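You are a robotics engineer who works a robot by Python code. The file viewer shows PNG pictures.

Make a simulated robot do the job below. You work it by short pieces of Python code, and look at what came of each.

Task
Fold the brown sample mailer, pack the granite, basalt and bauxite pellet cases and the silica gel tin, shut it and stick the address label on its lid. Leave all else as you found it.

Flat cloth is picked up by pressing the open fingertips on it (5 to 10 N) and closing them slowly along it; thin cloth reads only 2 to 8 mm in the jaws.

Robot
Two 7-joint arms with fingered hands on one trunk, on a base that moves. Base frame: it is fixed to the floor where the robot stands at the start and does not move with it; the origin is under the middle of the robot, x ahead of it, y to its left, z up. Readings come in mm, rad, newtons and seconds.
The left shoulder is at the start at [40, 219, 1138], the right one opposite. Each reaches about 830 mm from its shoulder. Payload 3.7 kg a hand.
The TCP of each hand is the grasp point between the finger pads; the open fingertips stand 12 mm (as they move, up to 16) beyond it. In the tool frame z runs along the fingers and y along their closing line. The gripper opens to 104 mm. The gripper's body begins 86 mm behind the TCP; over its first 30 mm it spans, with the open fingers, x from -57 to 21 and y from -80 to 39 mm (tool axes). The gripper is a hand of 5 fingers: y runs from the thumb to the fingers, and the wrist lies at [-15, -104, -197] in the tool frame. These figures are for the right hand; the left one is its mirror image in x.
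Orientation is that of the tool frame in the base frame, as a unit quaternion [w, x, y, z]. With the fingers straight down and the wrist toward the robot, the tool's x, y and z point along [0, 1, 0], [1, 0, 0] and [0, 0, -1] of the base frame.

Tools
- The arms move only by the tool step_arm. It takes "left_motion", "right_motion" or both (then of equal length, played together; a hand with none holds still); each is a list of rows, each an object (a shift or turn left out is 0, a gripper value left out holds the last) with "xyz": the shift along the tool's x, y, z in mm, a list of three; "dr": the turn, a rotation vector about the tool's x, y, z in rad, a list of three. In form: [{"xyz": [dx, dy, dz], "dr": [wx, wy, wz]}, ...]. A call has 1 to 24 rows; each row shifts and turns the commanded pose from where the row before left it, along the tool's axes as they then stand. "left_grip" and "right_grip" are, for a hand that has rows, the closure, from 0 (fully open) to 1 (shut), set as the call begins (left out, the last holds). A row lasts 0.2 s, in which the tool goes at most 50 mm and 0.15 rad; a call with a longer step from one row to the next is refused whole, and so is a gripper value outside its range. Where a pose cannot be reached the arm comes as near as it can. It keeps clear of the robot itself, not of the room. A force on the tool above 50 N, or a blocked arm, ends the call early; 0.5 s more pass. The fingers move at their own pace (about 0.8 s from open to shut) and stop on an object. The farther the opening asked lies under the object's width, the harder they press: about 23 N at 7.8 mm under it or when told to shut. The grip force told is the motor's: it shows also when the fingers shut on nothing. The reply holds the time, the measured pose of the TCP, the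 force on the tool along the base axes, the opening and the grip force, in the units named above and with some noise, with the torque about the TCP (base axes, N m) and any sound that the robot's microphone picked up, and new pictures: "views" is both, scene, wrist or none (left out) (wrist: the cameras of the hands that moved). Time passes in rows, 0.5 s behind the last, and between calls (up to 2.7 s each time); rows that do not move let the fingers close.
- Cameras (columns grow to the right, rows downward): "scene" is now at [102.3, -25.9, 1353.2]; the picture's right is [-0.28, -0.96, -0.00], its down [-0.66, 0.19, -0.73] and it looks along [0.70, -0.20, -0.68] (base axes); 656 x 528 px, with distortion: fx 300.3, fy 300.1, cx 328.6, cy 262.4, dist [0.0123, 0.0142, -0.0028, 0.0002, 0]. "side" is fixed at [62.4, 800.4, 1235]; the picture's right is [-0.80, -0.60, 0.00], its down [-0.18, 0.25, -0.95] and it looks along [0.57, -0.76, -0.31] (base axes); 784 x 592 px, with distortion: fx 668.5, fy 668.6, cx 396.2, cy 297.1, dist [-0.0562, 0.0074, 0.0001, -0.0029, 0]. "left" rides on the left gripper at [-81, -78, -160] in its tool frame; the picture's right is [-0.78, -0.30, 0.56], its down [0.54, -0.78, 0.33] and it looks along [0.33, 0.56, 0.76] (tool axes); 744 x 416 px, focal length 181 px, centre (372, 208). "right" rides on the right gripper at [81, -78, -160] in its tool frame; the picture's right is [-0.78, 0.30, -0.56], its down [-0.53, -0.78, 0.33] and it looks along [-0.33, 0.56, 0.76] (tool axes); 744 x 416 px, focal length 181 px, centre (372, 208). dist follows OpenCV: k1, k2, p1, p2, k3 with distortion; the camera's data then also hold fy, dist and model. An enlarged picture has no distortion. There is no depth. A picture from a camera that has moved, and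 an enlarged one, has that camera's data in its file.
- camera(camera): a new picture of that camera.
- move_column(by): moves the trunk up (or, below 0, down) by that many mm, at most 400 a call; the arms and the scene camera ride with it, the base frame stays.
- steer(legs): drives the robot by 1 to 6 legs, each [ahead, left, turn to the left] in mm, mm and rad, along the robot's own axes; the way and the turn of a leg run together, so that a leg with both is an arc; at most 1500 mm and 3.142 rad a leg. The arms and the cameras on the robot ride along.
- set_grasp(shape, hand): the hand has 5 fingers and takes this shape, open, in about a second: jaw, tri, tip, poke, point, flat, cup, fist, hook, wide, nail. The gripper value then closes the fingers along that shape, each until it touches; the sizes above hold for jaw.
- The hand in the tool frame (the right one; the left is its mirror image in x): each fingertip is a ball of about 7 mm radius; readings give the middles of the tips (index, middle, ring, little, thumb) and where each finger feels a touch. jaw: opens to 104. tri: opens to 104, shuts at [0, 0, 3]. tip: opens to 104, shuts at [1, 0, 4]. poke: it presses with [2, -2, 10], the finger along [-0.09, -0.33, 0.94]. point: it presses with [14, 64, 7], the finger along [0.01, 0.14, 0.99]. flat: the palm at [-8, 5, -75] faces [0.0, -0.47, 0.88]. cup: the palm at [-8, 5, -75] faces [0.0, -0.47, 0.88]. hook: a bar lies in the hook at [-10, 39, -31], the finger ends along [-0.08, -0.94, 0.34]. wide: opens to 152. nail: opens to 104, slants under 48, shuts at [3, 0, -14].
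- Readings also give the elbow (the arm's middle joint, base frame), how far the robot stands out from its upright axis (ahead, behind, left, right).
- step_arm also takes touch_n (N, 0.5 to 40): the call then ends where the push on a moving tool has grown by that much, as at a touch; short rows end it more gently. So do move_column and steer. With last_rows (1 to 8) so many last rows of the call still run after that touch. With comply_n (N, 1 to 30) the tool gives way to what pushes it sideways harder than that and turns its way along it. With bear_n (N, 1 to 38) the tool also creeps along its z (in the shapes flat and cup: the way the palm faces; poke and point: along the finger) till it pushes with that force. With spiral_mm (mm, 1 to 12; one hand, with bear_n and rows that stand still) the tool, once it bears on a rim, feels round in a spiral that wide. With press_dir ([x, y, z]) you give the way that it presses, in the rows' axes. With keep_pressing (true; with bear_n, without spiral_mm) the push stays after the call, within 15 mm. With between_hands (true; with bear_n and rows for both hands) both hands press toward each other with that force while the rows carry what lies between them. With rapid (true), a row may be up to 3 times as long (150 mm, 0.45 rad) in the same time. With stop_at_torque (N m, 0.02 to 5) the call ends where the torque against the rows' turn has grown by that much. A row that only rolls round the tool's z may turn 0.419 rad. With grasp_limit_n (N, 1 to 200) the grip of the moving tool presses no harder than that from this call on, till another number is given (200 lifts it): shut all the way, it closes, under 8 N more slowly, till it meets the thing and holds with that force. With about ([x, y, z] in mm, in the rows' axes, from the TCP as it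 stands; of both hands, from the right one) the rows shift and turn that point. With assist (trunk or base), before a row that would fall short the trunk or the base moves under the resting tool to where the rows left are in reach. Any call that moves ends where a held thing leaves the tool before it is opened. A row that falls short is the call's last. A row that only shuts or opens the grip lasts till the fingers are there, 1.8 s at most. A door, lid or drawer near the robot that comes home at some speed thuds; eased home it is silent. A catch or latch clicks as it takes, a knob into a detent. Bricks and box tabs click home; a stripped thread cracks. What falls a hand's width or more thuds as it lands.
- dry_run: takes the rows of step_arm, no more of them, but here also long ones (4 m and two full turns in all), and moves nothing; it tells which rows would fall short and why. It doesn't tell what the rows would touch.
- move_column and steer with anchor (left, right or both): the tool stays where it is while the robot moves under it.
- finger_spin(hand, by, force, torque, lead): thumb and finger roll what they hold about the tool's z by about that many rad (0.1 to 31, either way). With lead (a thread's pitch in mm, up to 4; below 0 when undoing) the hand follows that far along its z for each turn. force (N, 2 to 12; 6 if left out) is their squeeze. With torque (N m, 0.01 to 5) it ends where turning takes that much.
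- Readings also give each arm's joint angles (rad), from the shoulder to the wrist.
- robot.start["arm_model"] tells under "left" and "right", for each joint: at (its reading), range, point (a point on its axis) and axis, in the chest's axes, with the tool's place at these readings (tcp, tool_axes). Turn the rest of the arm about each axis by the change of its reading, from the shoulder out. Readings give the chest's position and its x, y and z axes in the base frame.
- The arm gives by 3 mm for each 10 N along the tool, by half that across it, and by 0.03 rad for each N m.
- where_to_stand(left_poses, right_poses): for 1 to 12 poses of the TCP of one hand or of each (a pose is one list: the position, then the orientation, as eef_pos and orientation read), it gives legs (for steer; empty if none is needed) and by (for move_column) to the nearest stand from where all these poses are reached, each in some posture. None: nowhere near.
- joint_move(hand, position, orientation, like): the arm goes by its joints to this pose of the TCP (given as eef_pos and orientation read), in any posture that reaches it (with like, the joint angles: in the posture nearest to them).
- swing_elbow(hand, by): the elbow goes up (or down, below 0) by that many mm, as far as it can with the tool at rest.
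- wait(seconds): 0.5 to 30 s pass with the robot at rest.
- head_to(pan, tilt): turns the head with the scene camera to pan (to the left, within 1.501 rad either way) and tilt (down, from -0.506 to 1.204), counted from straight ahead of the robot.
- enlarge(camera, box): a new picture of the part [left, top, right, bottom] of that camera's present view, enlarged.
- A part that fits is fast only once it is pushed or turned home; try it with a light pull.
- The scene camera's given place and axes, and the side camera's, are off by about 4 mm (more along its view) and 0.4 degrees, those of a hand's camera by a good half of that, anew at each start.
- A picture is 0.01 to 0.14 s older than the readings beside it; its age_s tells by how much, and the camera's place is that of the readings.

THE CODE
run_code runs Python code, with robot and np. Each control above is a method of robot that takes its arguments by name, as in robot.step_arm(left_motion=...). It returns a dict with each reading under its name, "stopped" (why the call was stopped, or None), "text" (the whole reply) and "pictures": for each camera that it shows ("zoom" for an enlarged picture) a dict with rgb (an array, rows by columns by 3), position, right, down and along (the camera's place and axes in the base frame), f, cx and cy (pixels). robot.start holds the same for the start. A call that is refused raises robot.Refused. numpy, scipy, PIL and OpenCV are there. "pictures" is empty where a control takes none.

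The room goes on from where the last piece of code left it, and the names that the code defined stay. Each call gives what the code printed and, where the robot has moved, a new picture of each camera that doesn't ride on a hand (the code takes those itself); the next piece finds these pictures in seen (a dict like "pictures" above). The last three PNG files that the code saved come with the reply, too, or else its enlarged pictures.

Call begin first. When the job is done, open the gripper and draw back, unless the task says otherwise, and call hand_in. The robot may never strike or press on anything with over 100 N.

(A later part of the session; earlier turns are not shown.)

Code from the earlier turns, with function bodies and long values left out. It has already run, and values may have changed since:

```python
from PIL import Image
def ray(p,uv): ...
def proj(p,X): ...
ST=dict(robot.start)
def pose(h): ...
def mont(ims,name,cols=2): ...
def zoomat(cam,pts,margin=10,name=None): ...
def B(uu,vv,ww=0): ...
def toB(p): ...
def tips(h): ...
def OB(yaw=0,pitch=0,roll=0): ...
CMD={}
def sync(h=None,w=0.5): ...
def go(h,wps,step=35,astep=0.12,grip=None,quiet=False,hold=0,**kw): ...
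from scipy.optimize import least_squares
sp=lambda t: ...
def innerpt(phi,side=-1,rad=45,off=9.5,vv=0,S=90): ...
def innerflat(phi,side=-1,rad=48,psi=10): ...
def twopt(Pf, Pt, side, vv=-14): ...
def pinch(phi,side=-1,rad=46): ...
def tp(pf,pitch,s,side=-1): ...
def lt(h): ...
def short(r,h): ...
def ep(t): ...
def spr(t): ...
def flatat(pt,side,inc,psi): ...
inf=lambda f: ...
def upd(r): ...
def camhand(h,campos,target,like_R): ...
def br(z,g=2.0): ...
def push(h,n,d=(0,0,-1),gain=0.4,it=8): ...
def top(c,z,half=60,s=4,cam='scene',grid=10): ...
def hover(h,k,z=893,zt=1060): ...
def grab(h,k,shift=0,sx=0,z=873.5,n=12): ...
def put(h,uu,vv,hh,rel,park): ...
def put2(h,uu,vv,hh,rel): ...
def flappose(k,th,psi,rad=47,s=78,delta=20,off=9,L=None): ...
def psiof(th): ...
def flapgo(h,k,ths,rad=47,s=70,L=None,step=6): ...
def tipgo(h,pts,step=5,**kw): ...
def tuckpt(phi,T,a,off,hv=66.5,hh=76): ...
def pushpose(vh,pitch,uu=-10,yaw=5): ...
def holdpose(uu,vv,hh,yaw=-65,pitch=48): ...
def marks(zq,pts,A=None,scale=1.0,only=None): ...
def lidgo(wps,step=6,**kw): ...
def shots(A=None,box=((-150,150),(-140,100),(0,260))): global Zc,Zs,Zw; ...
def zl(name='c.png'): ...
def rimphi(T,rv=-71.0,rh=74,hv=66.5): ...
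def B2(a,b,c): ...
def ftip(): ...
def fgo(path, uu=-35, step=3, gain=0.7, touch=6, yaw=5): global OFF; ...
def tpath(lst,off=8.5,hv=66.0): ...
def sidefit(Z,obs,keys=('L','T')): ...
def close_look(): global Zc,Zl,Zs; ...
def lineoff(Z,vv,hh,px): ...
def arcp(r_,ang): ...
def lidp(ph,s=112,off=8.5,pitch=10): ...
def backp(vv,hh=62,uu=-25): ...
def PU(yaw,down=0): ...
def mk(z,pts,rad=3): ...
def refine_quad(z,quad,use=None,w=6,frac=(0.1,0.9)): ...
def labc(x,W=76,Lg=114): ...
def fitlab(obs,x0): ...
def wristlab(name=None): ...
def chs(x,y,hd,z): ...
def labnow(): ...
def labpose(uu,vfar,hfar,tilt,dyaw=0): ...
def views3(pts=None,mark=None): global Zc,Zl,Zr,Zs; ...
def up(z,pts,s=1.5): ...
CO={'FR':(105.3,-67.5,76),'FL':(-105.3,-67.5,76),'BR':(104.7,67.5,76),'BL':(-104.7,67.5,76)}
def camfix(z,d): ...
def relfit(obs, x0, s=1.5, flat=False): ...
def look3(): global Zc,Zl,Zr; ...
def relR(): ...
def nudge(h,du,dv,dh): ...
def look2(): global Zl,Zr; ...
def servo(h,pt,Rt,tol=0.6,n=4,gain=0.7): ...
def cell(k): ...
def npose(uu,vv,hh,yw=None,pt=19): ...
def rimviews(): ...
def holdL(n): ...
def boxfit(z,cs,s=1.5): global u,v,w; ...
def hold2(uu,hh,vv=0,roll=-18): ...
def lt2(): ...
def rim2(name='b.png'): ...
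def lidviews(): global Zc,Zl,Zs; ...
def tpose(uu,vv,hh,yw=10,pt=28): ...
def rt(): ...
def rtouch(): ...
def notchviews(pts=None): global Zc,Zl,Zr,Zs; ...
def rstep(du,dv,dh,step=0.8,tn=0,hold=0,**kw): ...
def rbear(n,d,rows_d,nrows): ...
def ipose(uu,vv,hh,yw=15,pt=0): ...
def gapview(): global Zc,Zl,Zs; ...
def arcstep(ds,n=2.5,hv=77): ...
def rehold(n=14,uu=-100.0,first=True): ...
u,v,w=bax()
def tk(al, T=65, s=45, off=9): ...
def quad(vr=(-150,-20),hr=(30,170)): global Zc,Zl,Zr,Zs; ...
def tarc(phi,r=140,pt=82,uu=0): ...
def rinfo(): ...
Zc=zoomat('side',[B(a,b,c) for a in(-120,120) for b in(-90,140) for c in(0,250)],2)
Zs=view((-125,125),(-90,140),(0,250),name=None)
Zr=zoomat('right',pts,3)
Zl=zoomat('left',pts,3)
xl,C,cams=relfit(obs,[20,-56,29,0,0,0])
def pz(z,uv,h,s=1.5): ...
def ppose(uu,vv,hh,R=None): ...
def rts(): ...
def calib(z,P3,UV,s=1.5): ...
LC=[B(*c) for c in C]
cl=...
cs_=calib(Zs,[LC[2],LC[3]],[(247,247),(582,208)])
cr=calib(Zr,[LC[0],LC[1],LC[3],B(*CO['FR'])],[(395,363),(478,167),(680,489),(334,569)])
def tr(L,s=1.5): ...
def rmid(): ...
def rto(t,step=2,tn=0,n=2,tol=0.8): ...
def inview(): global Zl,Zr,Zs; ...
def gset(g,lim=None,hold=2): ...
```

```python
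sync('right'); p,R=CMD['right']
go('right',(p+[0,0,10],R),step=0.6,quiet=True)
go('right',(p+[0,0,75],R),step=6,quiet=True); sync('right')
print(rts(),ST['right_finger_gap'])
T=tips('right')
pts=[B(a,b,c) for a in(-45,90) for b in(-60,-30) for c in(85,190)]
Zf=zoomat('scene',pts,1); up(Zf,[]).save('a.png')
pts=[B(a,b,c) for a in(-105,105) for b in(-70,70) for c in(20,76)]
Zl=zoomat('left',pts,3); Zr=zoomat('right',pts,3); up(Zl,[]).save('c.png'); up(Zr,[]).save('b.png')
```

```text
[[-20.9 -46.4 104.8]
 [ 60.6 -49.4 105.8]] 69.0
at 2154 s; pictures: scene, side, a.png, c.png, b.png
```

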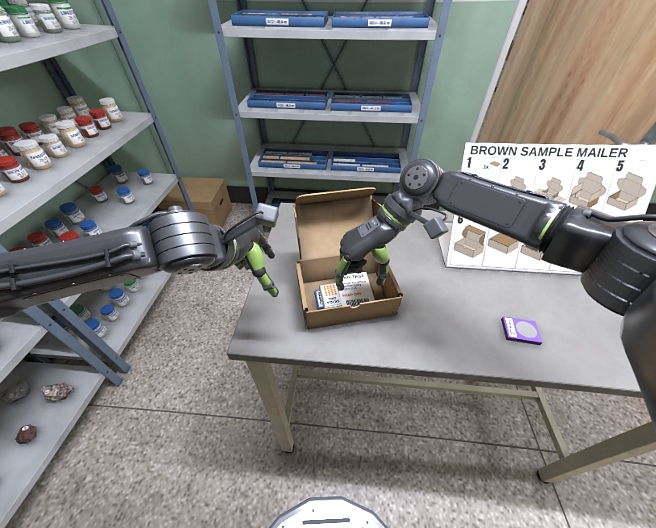

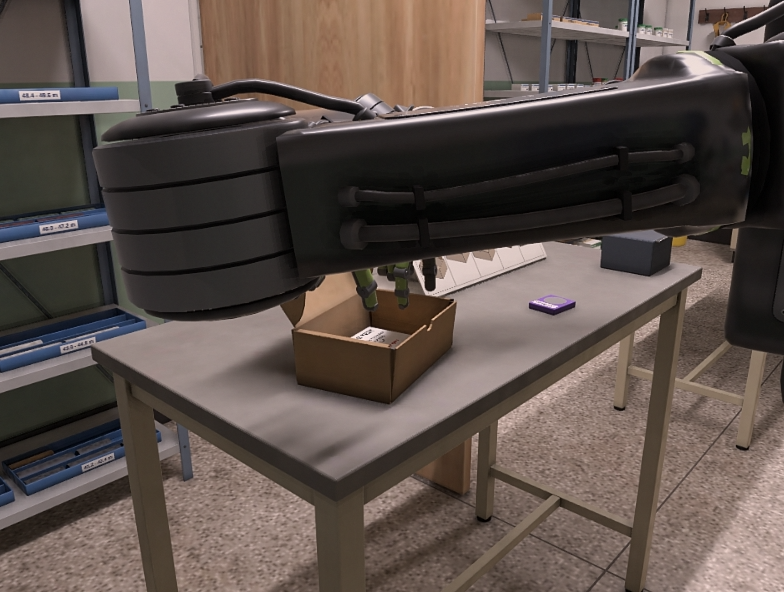

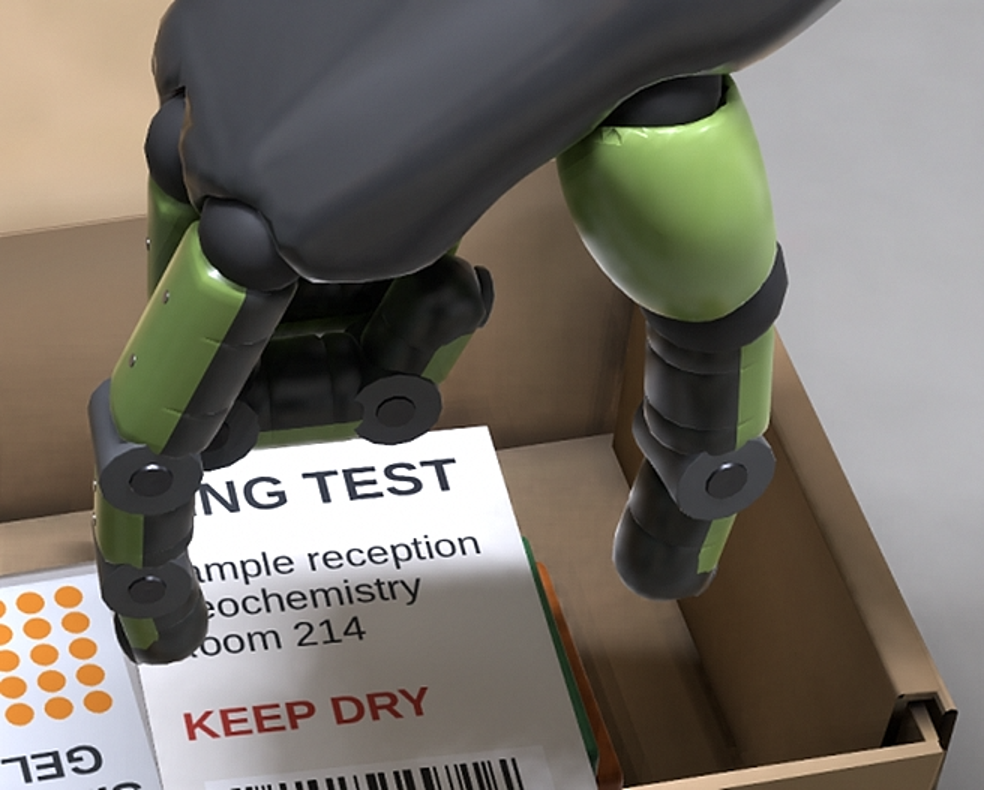

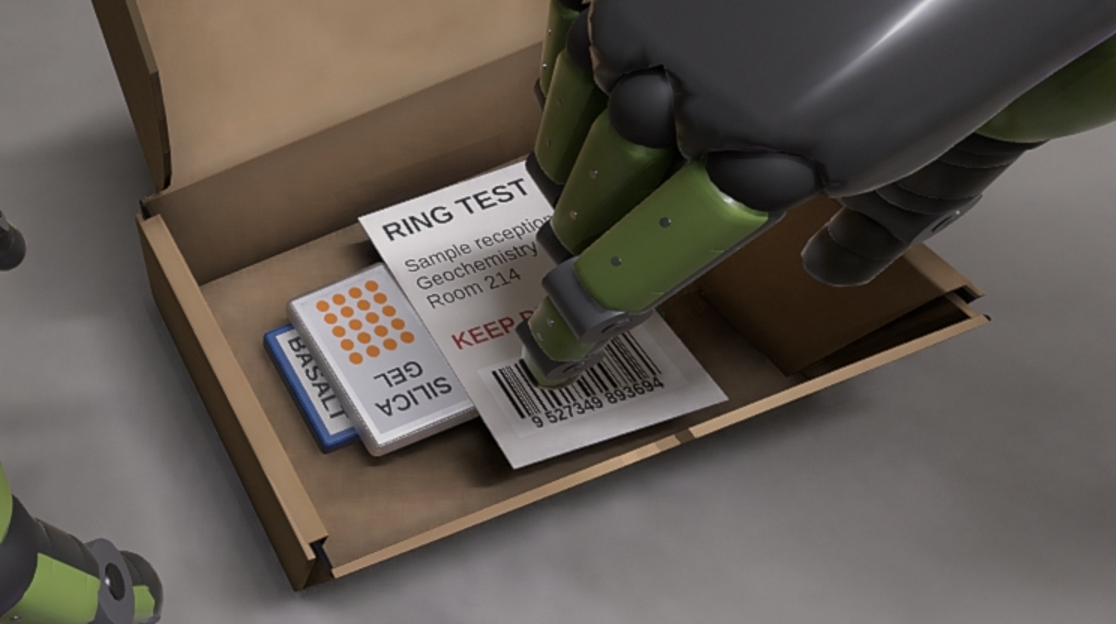

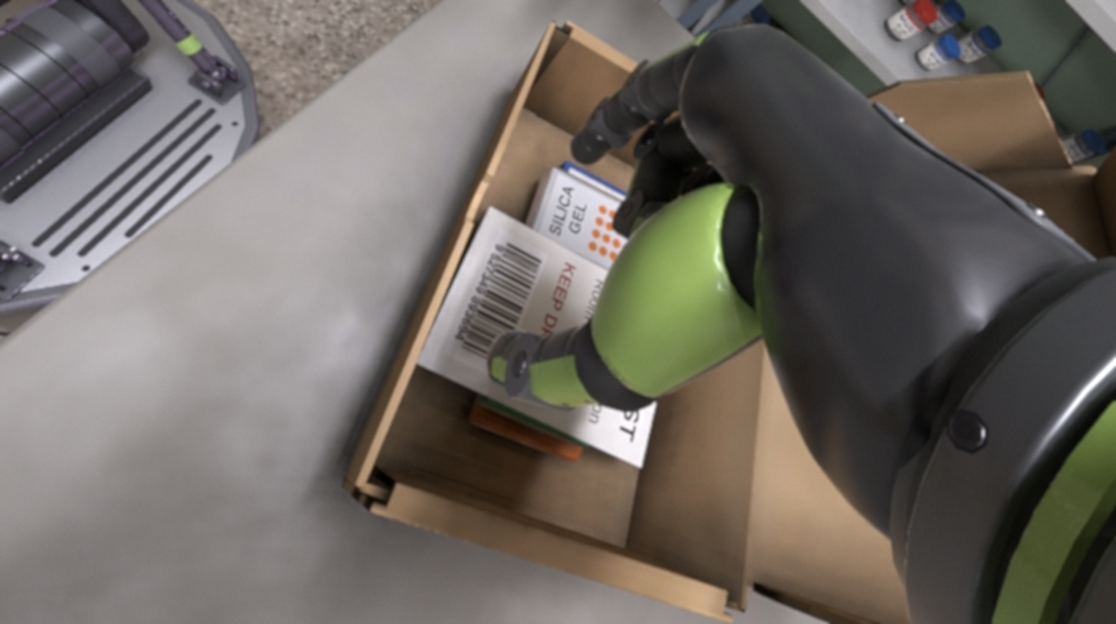

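```python
p,R=pose('right')
def onx(z,uv,x0,s=1.5):
    o,d=ray(z,(np.array(uv)+.5)/s-.5); o=R.T@(o+4.9*u+0.9*v+[0,0,1]-p); d=R.T@d; return np.round(o+d*(x0-o[0])/d[0],1)
for nm,uv,x0 in [('PIP cap',(149,481),12),('DIP cap',(148,590),10),('idx tip',(163,628),0),('IP cap',(726,481),11),('th tip',(663,556),0),
   ('idx in tip',(208,625),0),('idx in DIP',(199,575),1),('idx in mid',(194,530),2),('idx in PIP',(203,470),3),('th in tip',(613,556),0),('th in',(622,515),0),('th in',(640,470),0),('th in IP',(634,432),1),('th in prox',(646,370),2)]:
    print(nm,onx(Zf,uv,x0))
print(ST['right_fingertips'])
xl,C,cams=relfit([(Zl,{'FL':(308,562),'FR':(984,293),'BL':(139,219)},{0:(729,398),1:(513,469),2:(358,216)}),(Zr,{'FL':(568,21),'FR':(370,510)},{0:(417,364),1:(490,207),3:(642,467)})],[20,-58,30,0,0,0])
print('tin near at label',pz(cams[0],(477,407),30.3), 'green NR',pz(cams[1],(478,399),29),'orange NR',pz(cams[1],(470,420),16))
```

```text
PIP cap [ 12.   44.6 -35.5]
DIP cap [ 10.   44.3 -11.6]
idx tip [ 0.  40.   6.3]
IP cap [ 11.  -46.4 -20.3]
th tip [  0.  -41.8   4.3]
idx in tip [ 0.  32.7  6.9]
idx in DIP [ 1.  34.5 -5. ]
idx in mid [  2.   35.6 -15.5]
idx in PIP [  3.   34.5 -28.4]
th in tip [  0.  -33.4   2.9]
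th in [  0.  -34.2  -5.7]
th in [ -0.  -36.4 -14.8]
th in IP [  1.  -34.4 -23.7]
th in prox [  2.  -34.9 -36.9]
[[0.0, 41.0, 3.8], [-9.7, -4.5, -47.0], [-25.2, -6.8, -55.7], [-35.9, -8.1, -61.7], [0.2, -40.5, 2.9]]
x [ 19.2 -60.3  28.3  -3.2  -1.1  -0.7] rms 0.43 max 1.0
[[ 57.1 -62.5  28.7]
 [-18.7 -58.2  27.8]
 [-12.3  55.6  30. ]
 [ 63.6  51.3  30.9]]
far centre [25.6 53.5 30.4]
tin near at label [-17.9 -35.   30.3] green NR [ 61.5 -32.5  29. ] orange NR [ 68.7 -28.7  16. ]
at 2154 s; pictures: none, as the robot has not moved
```

```python
gset(0.12,2.5)
RP=OB(89,0,4)
go('right',[ppose(24.8,-48,70)],step=6,astep=0.02,quiet=True); sync('right')
rto([24.8,-48,42],step=3,tn=1.5)
rto([24.8,-48,24],step=1.5,tn=1.2)
rto([24.8,-48,14.5],step=1.0,tn=1.2,n=2,tol=1.0)
inview()
```

```text
grip 0.12 gap 94.9 gf 0.0 [-31.2 -46.2 104.2  73.6 -50.  105.9] None None
[ 25.2 -49.1  43.4] [-27.3 -48.   42.6  77.6 -50.1  44.1] [-0.12, 0.22, 0.08] None
[ 24.3 -47.4  41.8] [-28.2 -46.4  41.   76.7 -48.5  42.5] [0.01, -0.18, -0.24] None
[ 25.2 -47.   24.2] [-27.3 -46.   23.4  77.6 -48.   24.9] [-0.32, 0.04, 0.08] None
[ 23.2 -47.4  23.3] [-29.3 -46.4  22.4  75.6 -48.4  24.1] [-0.38, 0.12, -0.08] None
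[ 26.2 -49.1  14. ] [-26.2 -48.1  13.1  78.6 -50.1  14.8] [0.25, 0.4, -0.04] None
[ 24.9 -48.2  14.7] [-27.6 -47.2  13.8  77.3 -49.2  15.5] [-0.07, -0.06, 0.49] None
at 2169 s; pictures: scene, side, a.png, b.png, c.png
```

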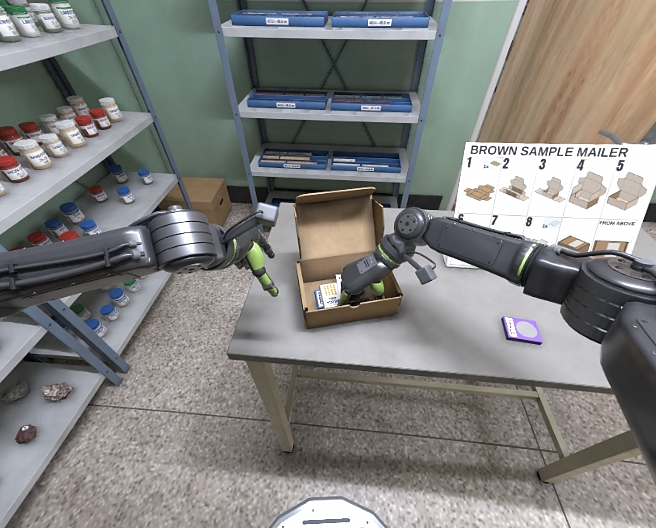

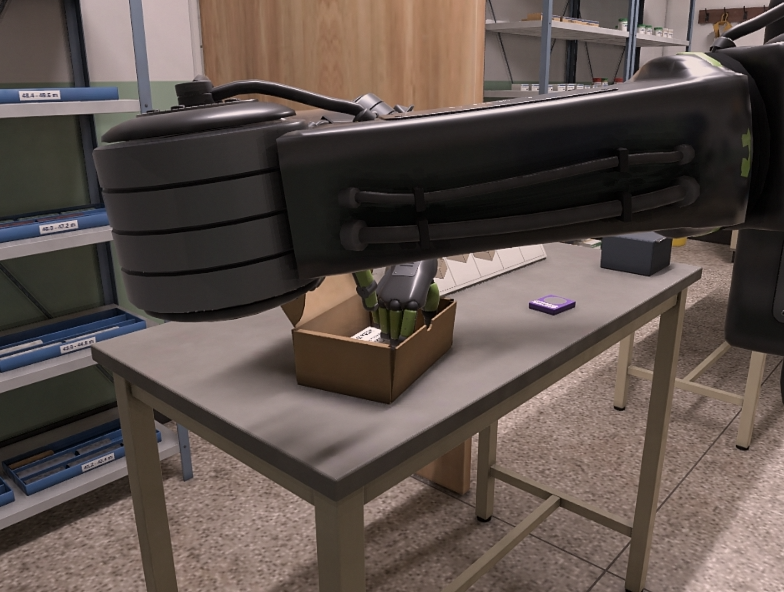

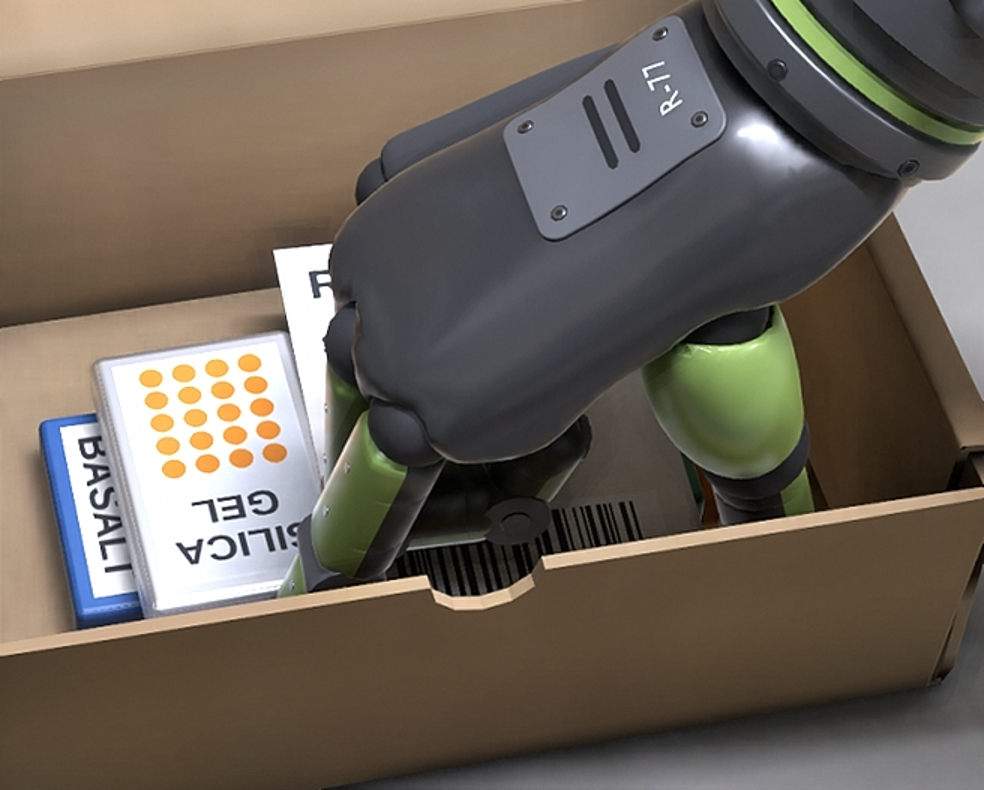

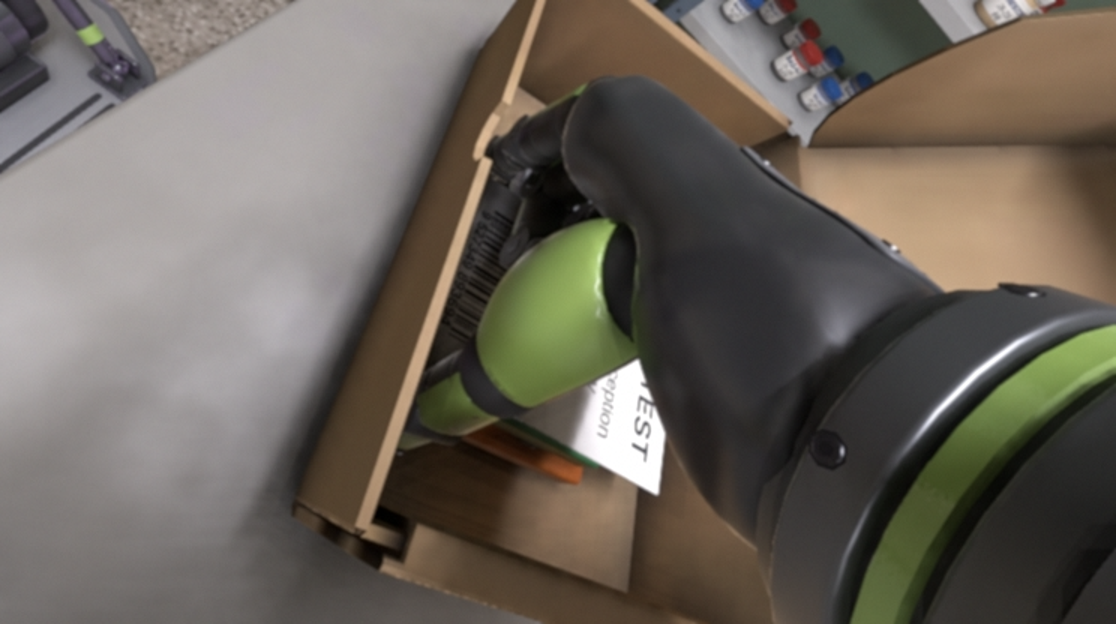

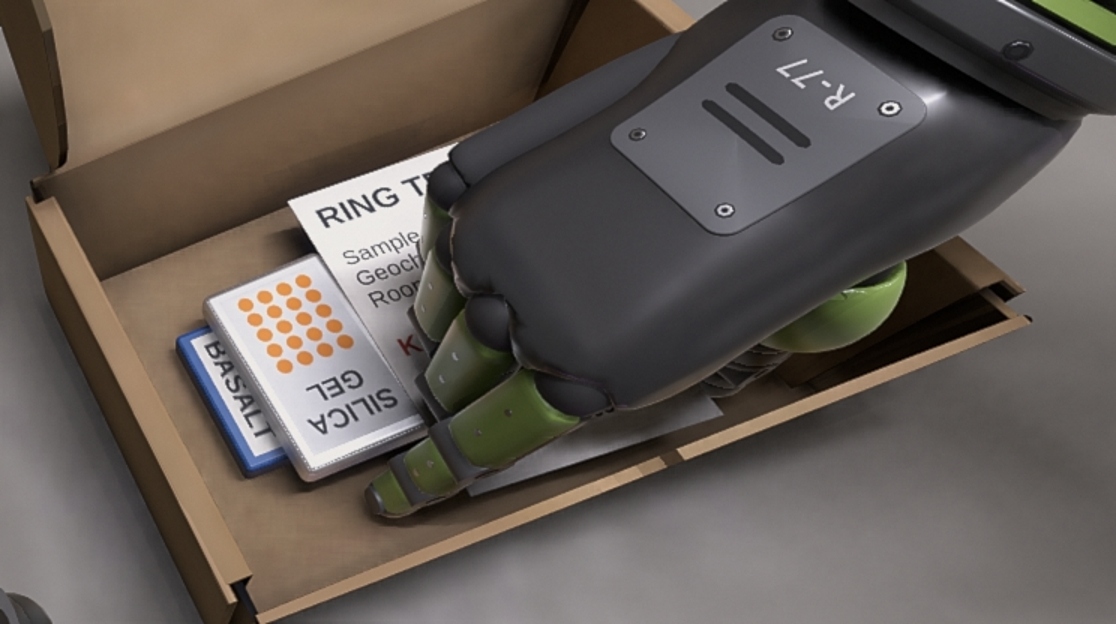

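```python
gset(0.22,2.5); gset(0.28,2.5); gset(0.33,2.5,hold=3)
inview()
```

```text
R p=[553.4 100.1 878.1] F=[0.1 0.  0.3] gap=88.5 gf=0.1 |  left_mean force: [-0.03, -0.3, 0.14] / right_mean force: [0.08, 0.07, -0.02] / stopped in row 2 (right hand): the held thing left the tool; the commanded pose is now the measured one
     err [ 0.   0.6 -0.1] 0.1
grip 0.22 gap 88.5 gf 0.1 [-22.7 -46.9  12.1  72.5 -49.6  15.1] None stopped in row 2 (right hand): the held thing left the tool; the commanded pose is now the measured one
R p=[553.4 100.1 878.1] F=[ 0.9 -1.3 -0.4] gap=88.1 gf=2.7 |  left_mean force: [0.14, 0.19, 0.12] / right_mean force: [-0.13, -0.07, -0.21] / stopped in row 3 (right hand): the held thing left the tool; the commanded pose is now the measured one
     err [0. 0. 0.] 0.0
grip 0.28 gap 88.1 gf 2.7 [-26.9 -47.6  13.2  70.  -48.9  14.4] None stopped in row 3 (right hand): the held thing left the tool; the commanded pose is now the measured one
grip 0.33 gap 68.6 gf 2.1 [-17.  -47.4  14.2  65.9 -48.6  15.9] [(0, [2.9, -1.3, 14.1]), (4, [-4.6, 1.3, 12.6])] None
at 2174 s; pictures: scene, side, a.png, b.png, c.png
```

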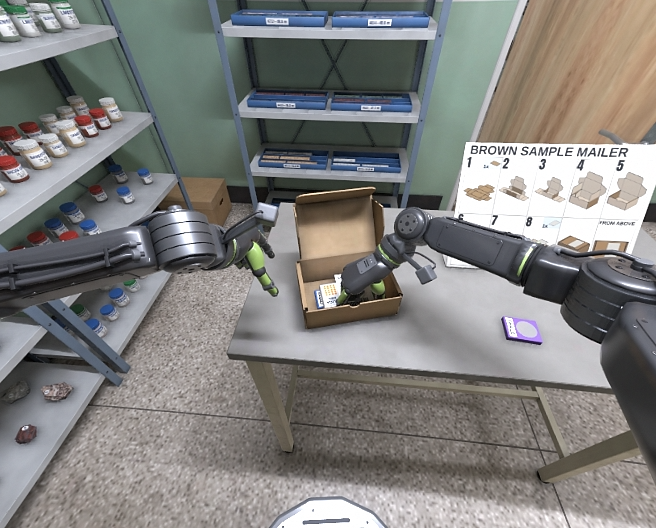

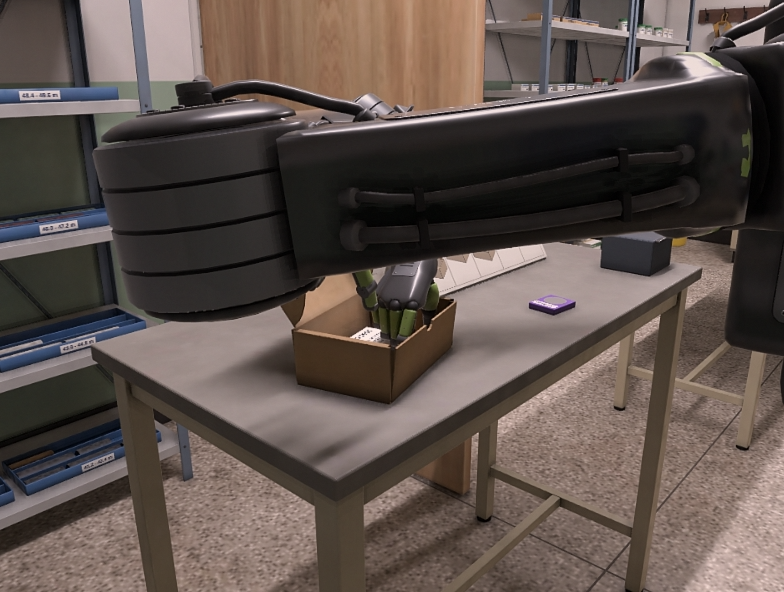

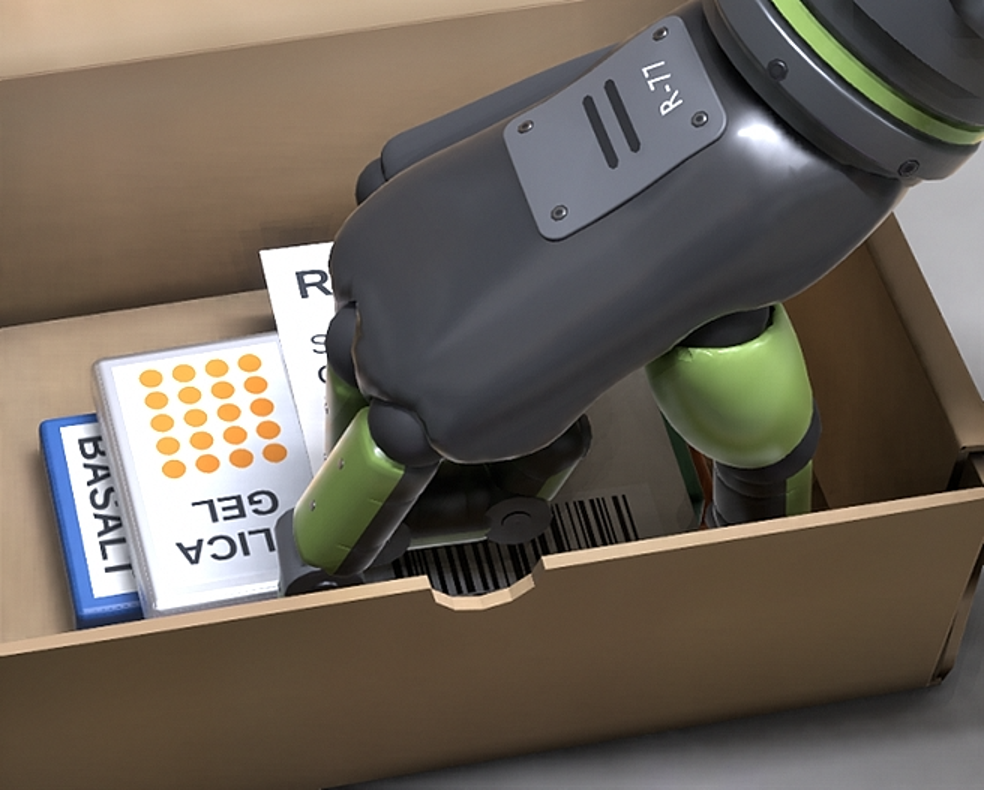

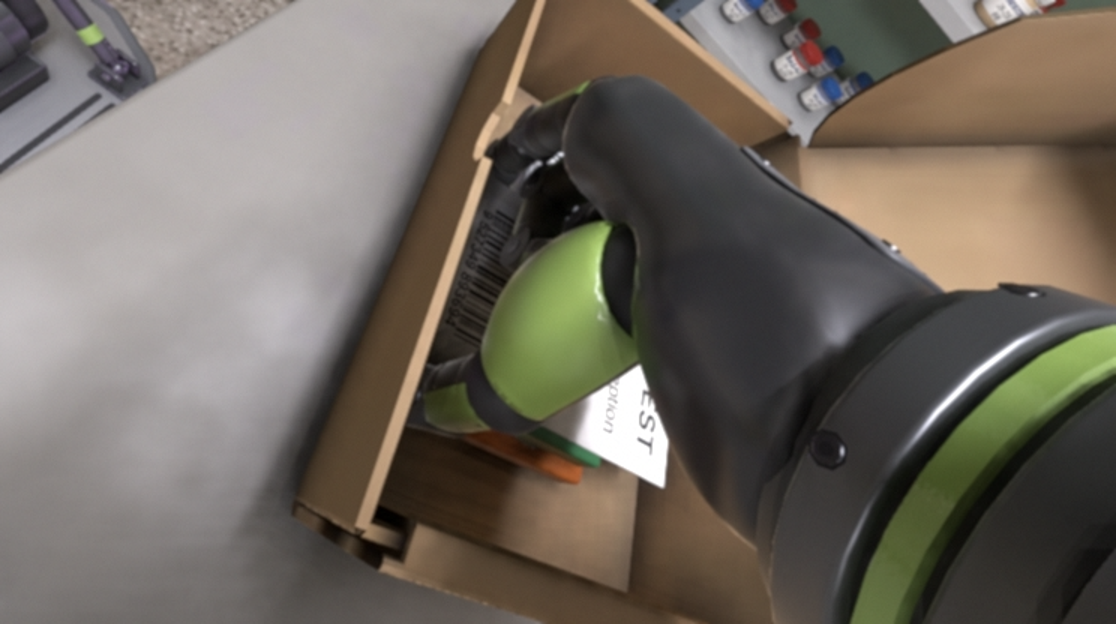

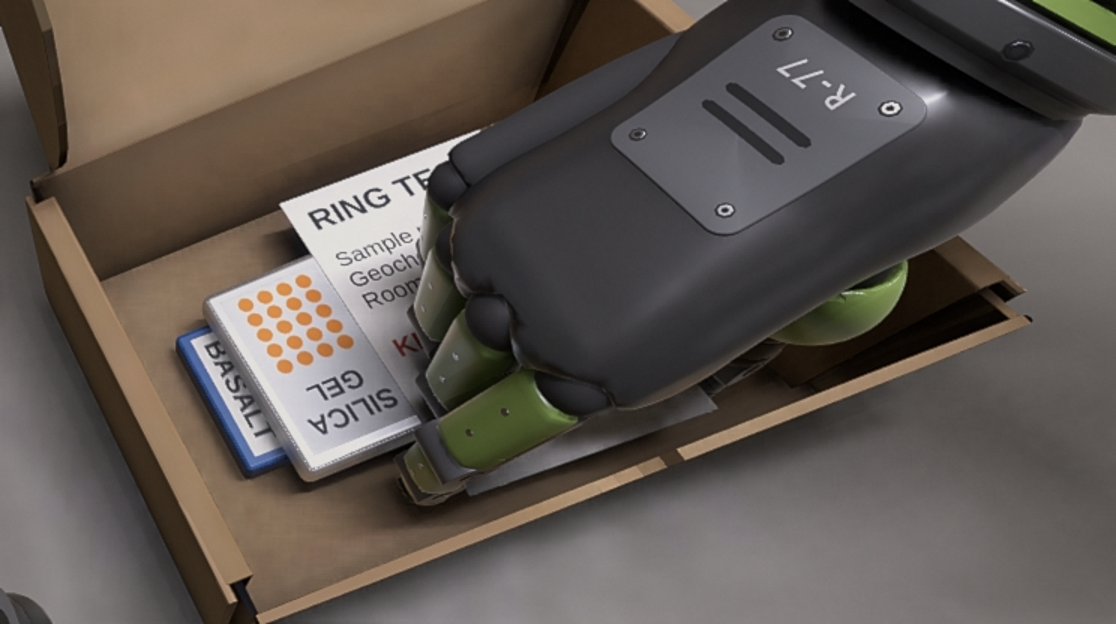

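```python
def rup(dh,dv=0,du=0,step=2):
    ST.pop('right_touch',None)
    p,R=CMD['right']; r=go('right',(p+[0,0,dh]+dv*v+du*u,R),step=step,quiet=True)
    print(np.round(rmid(),1),'gap',ST['right_finger_gap'],'gf',ST['right_grasp_force'],rtouch(),r['stopped'])
rup(8,step=1); rup(17,dv=3,step=2)
def inview(hr=(20,90)):
    global Zs,Zr,Zl,Zc
    pts=[B(a,b,c) for a in(-60,90) for b in(-72,60) for c in hr]
    Zs,Zr,Zl,Zc=[zoomat(c,pts,2) for c in('scene','right','left','side')]
    mont([Image.fromarray(z['rgb']) for z in (Zs,Zc,Zr,Zl)],'a.png')
inview()
```

```text
[ 24.3 -47.5  22.8] gap 66.3 gf 0.6 [(0, [1.2, -1.0, 15.3]), (4, [-4.8, 2.5, 15.3])] None
[ 24.4 -45.2  39. ] gap 66.3 gf 0.2 [(0, [1.4, -0.8, 15.0]), (4, [-3.7, 1.7, 14.7])] None
at 2178 s; pictures: scene, side, a.png
```

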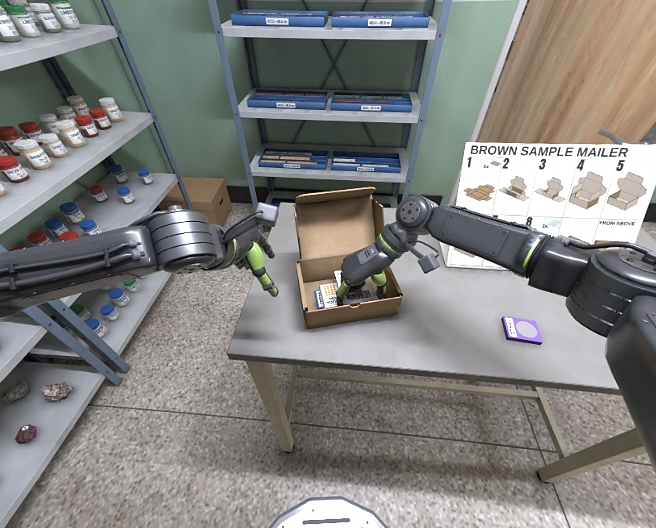

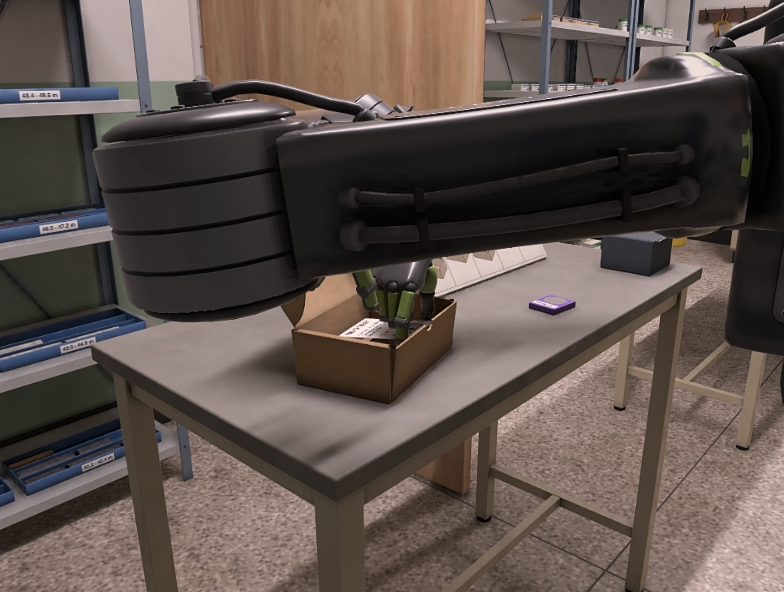

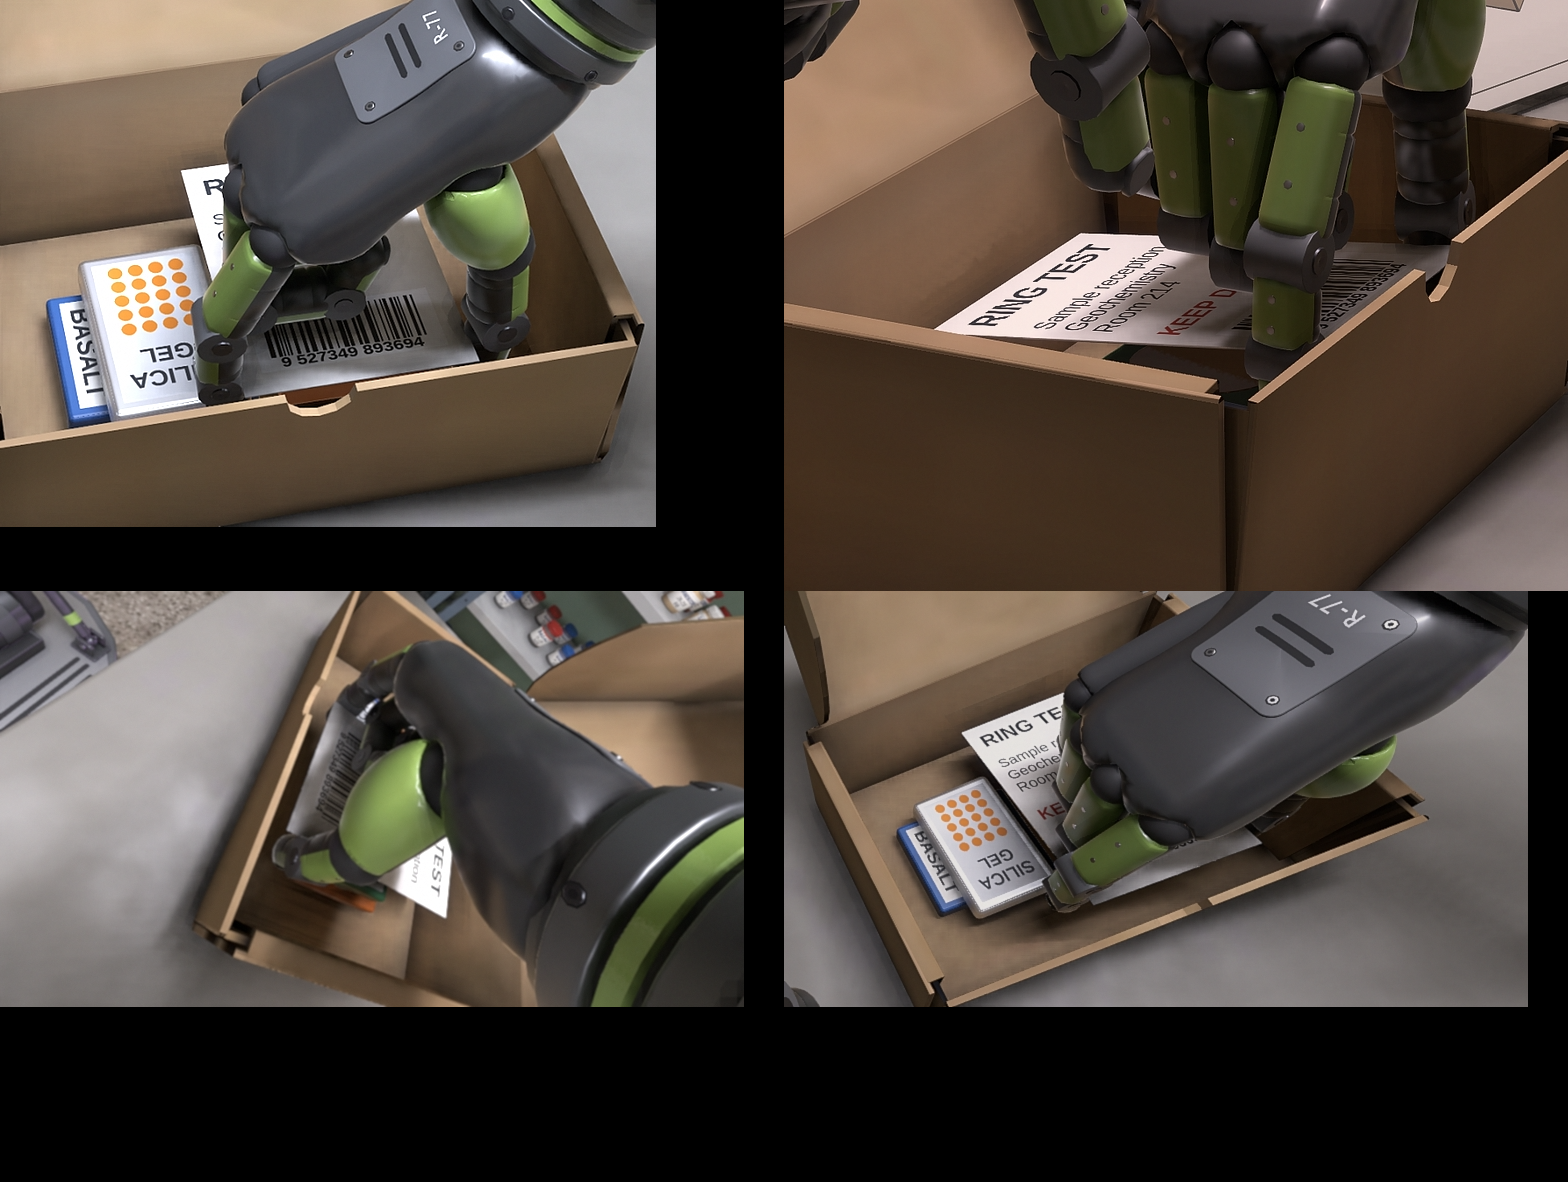

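```python
gset(0.42,2.5,hold=3)
ims=[]
pts=[B(a,b,c) for a in(-40,70) for b in(-60,65) for c in(25,75)]
for k in range(4):
    z=zoomat('side',pts,1); ims.append(Image.fromarray(z['rgb']))
    ST.pop('right_touch',None); upd(robot.wait(seconds=2.5)); print(ST['time_s'],ST['right_finger_gap'],ST['right_grasp_force'],rtouch())
mont(ims,'a.png')
```

```text
grip 0.42 gap 62.1 gf 3.3 [-15.4 -44.6  38.3  63.  -46.   39.1] [(0, [1.9, 0.3, 15.2]), (4, [-2.2, 2.0, 19.4])] None
2181.1 62.1 2.6 [(0, [1.3, -0.2, 14.4]), (4, [-1.9, 2.4, 18.7])]
2183.6 62.1 2.5 [(0, [1.2, 0.1, 15.4]), (4, [-2.0, 2.6, 18.5])]
2186.1 62.1 2.7 [(0, [1.8, 0.7, 15.5]), (4, [-1.1, 2.5, 18.8])]
2188.6 62.1 1.7 [(0, [0.6, 0.8, 14.6]), (4, [-2.8, 2.1, 18.3])]
at 2189 s; pictures: scene, side, a.png
```

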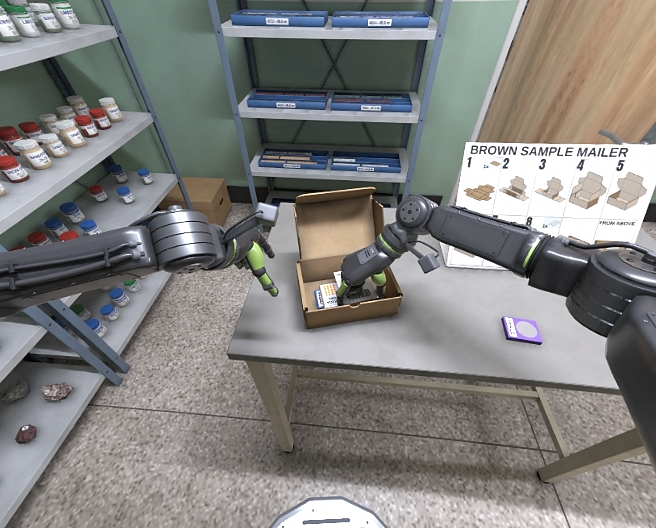

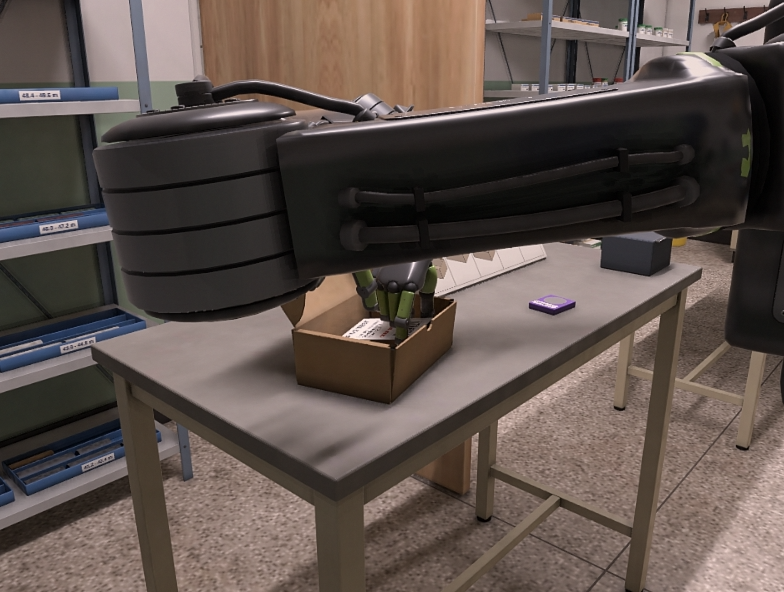

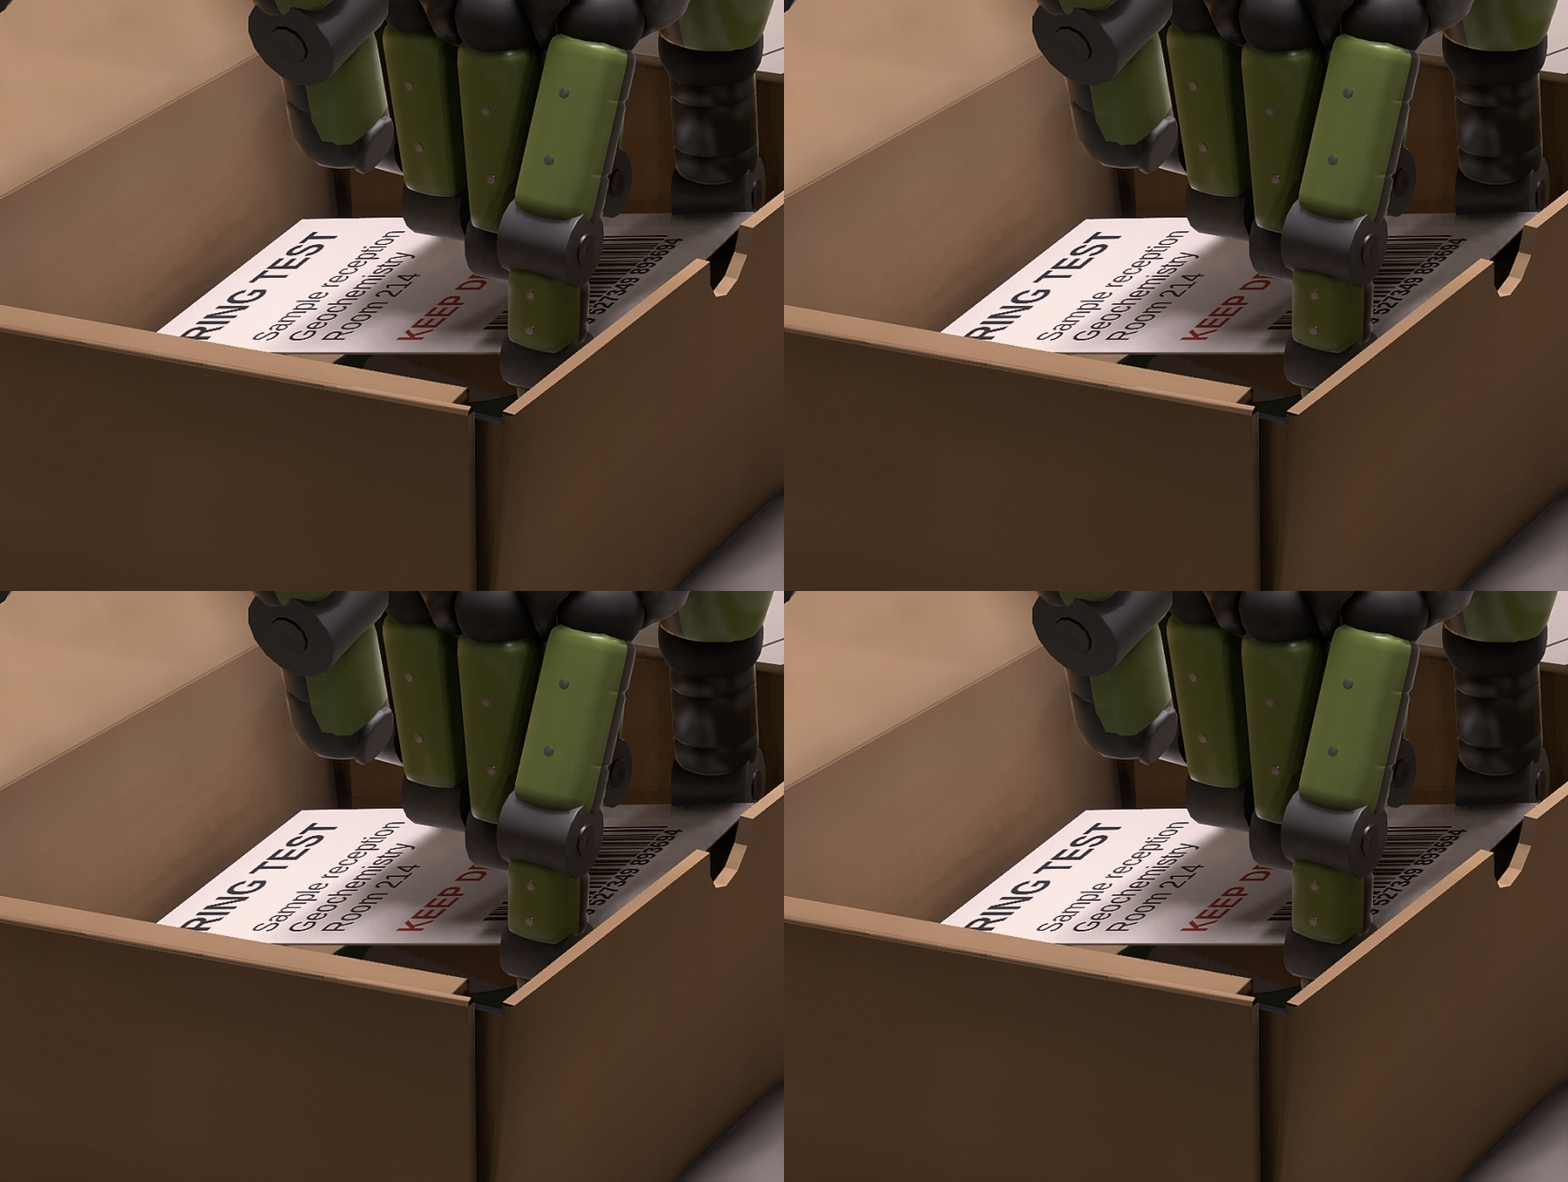

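```python
rup(30,step=2.5); 
pts=[B(a,b,c) for a in(-40,70) for b in(-60,65) for c in(35,125)]
ims=[Image.fromarray(zoomat('side',pts,1)['rgb'])]
rup(35,step=3)
for k in range(2):
    ims.append(Image.fromarray(zoomat('side',pts,1)['rgb']))
    ST.pop('right_touch',None); upd(robot.wait(seconds=4)); print(ST['time_s'],ST['right_finger_gap'],ST['right_grasp_force'],rtouch())
ims.append(Image.fromarray(zoomat('scene',pts,1)['rgb']))
mont(ims,'a.png')
```

```text
[ 24.3 -43.   69.5] gap 61.6 gf 3.1 [(0, [1.4, 0.5, 15.0]), (4, [-1.0, 0.7, 18.8])] None
[ 25.  -47.1 103.5] gap 61.6 gf 2.3 [(0, [1.4, 0.6, 15.4]), (4, [-0.8, 1.2, 18.2])] None
2198.1 62.1 2.5 [(0, [1.0, -0.3, 14.5]), (4, [-2.3, 2.4, 19.2])]
2202.1 63.5 2.4 [(0, [0.1, 0.6, 14.8]), (4, [-3.2, 1.1, 18.4])]
at 2202 s; pictures: scene, side, a.png
```

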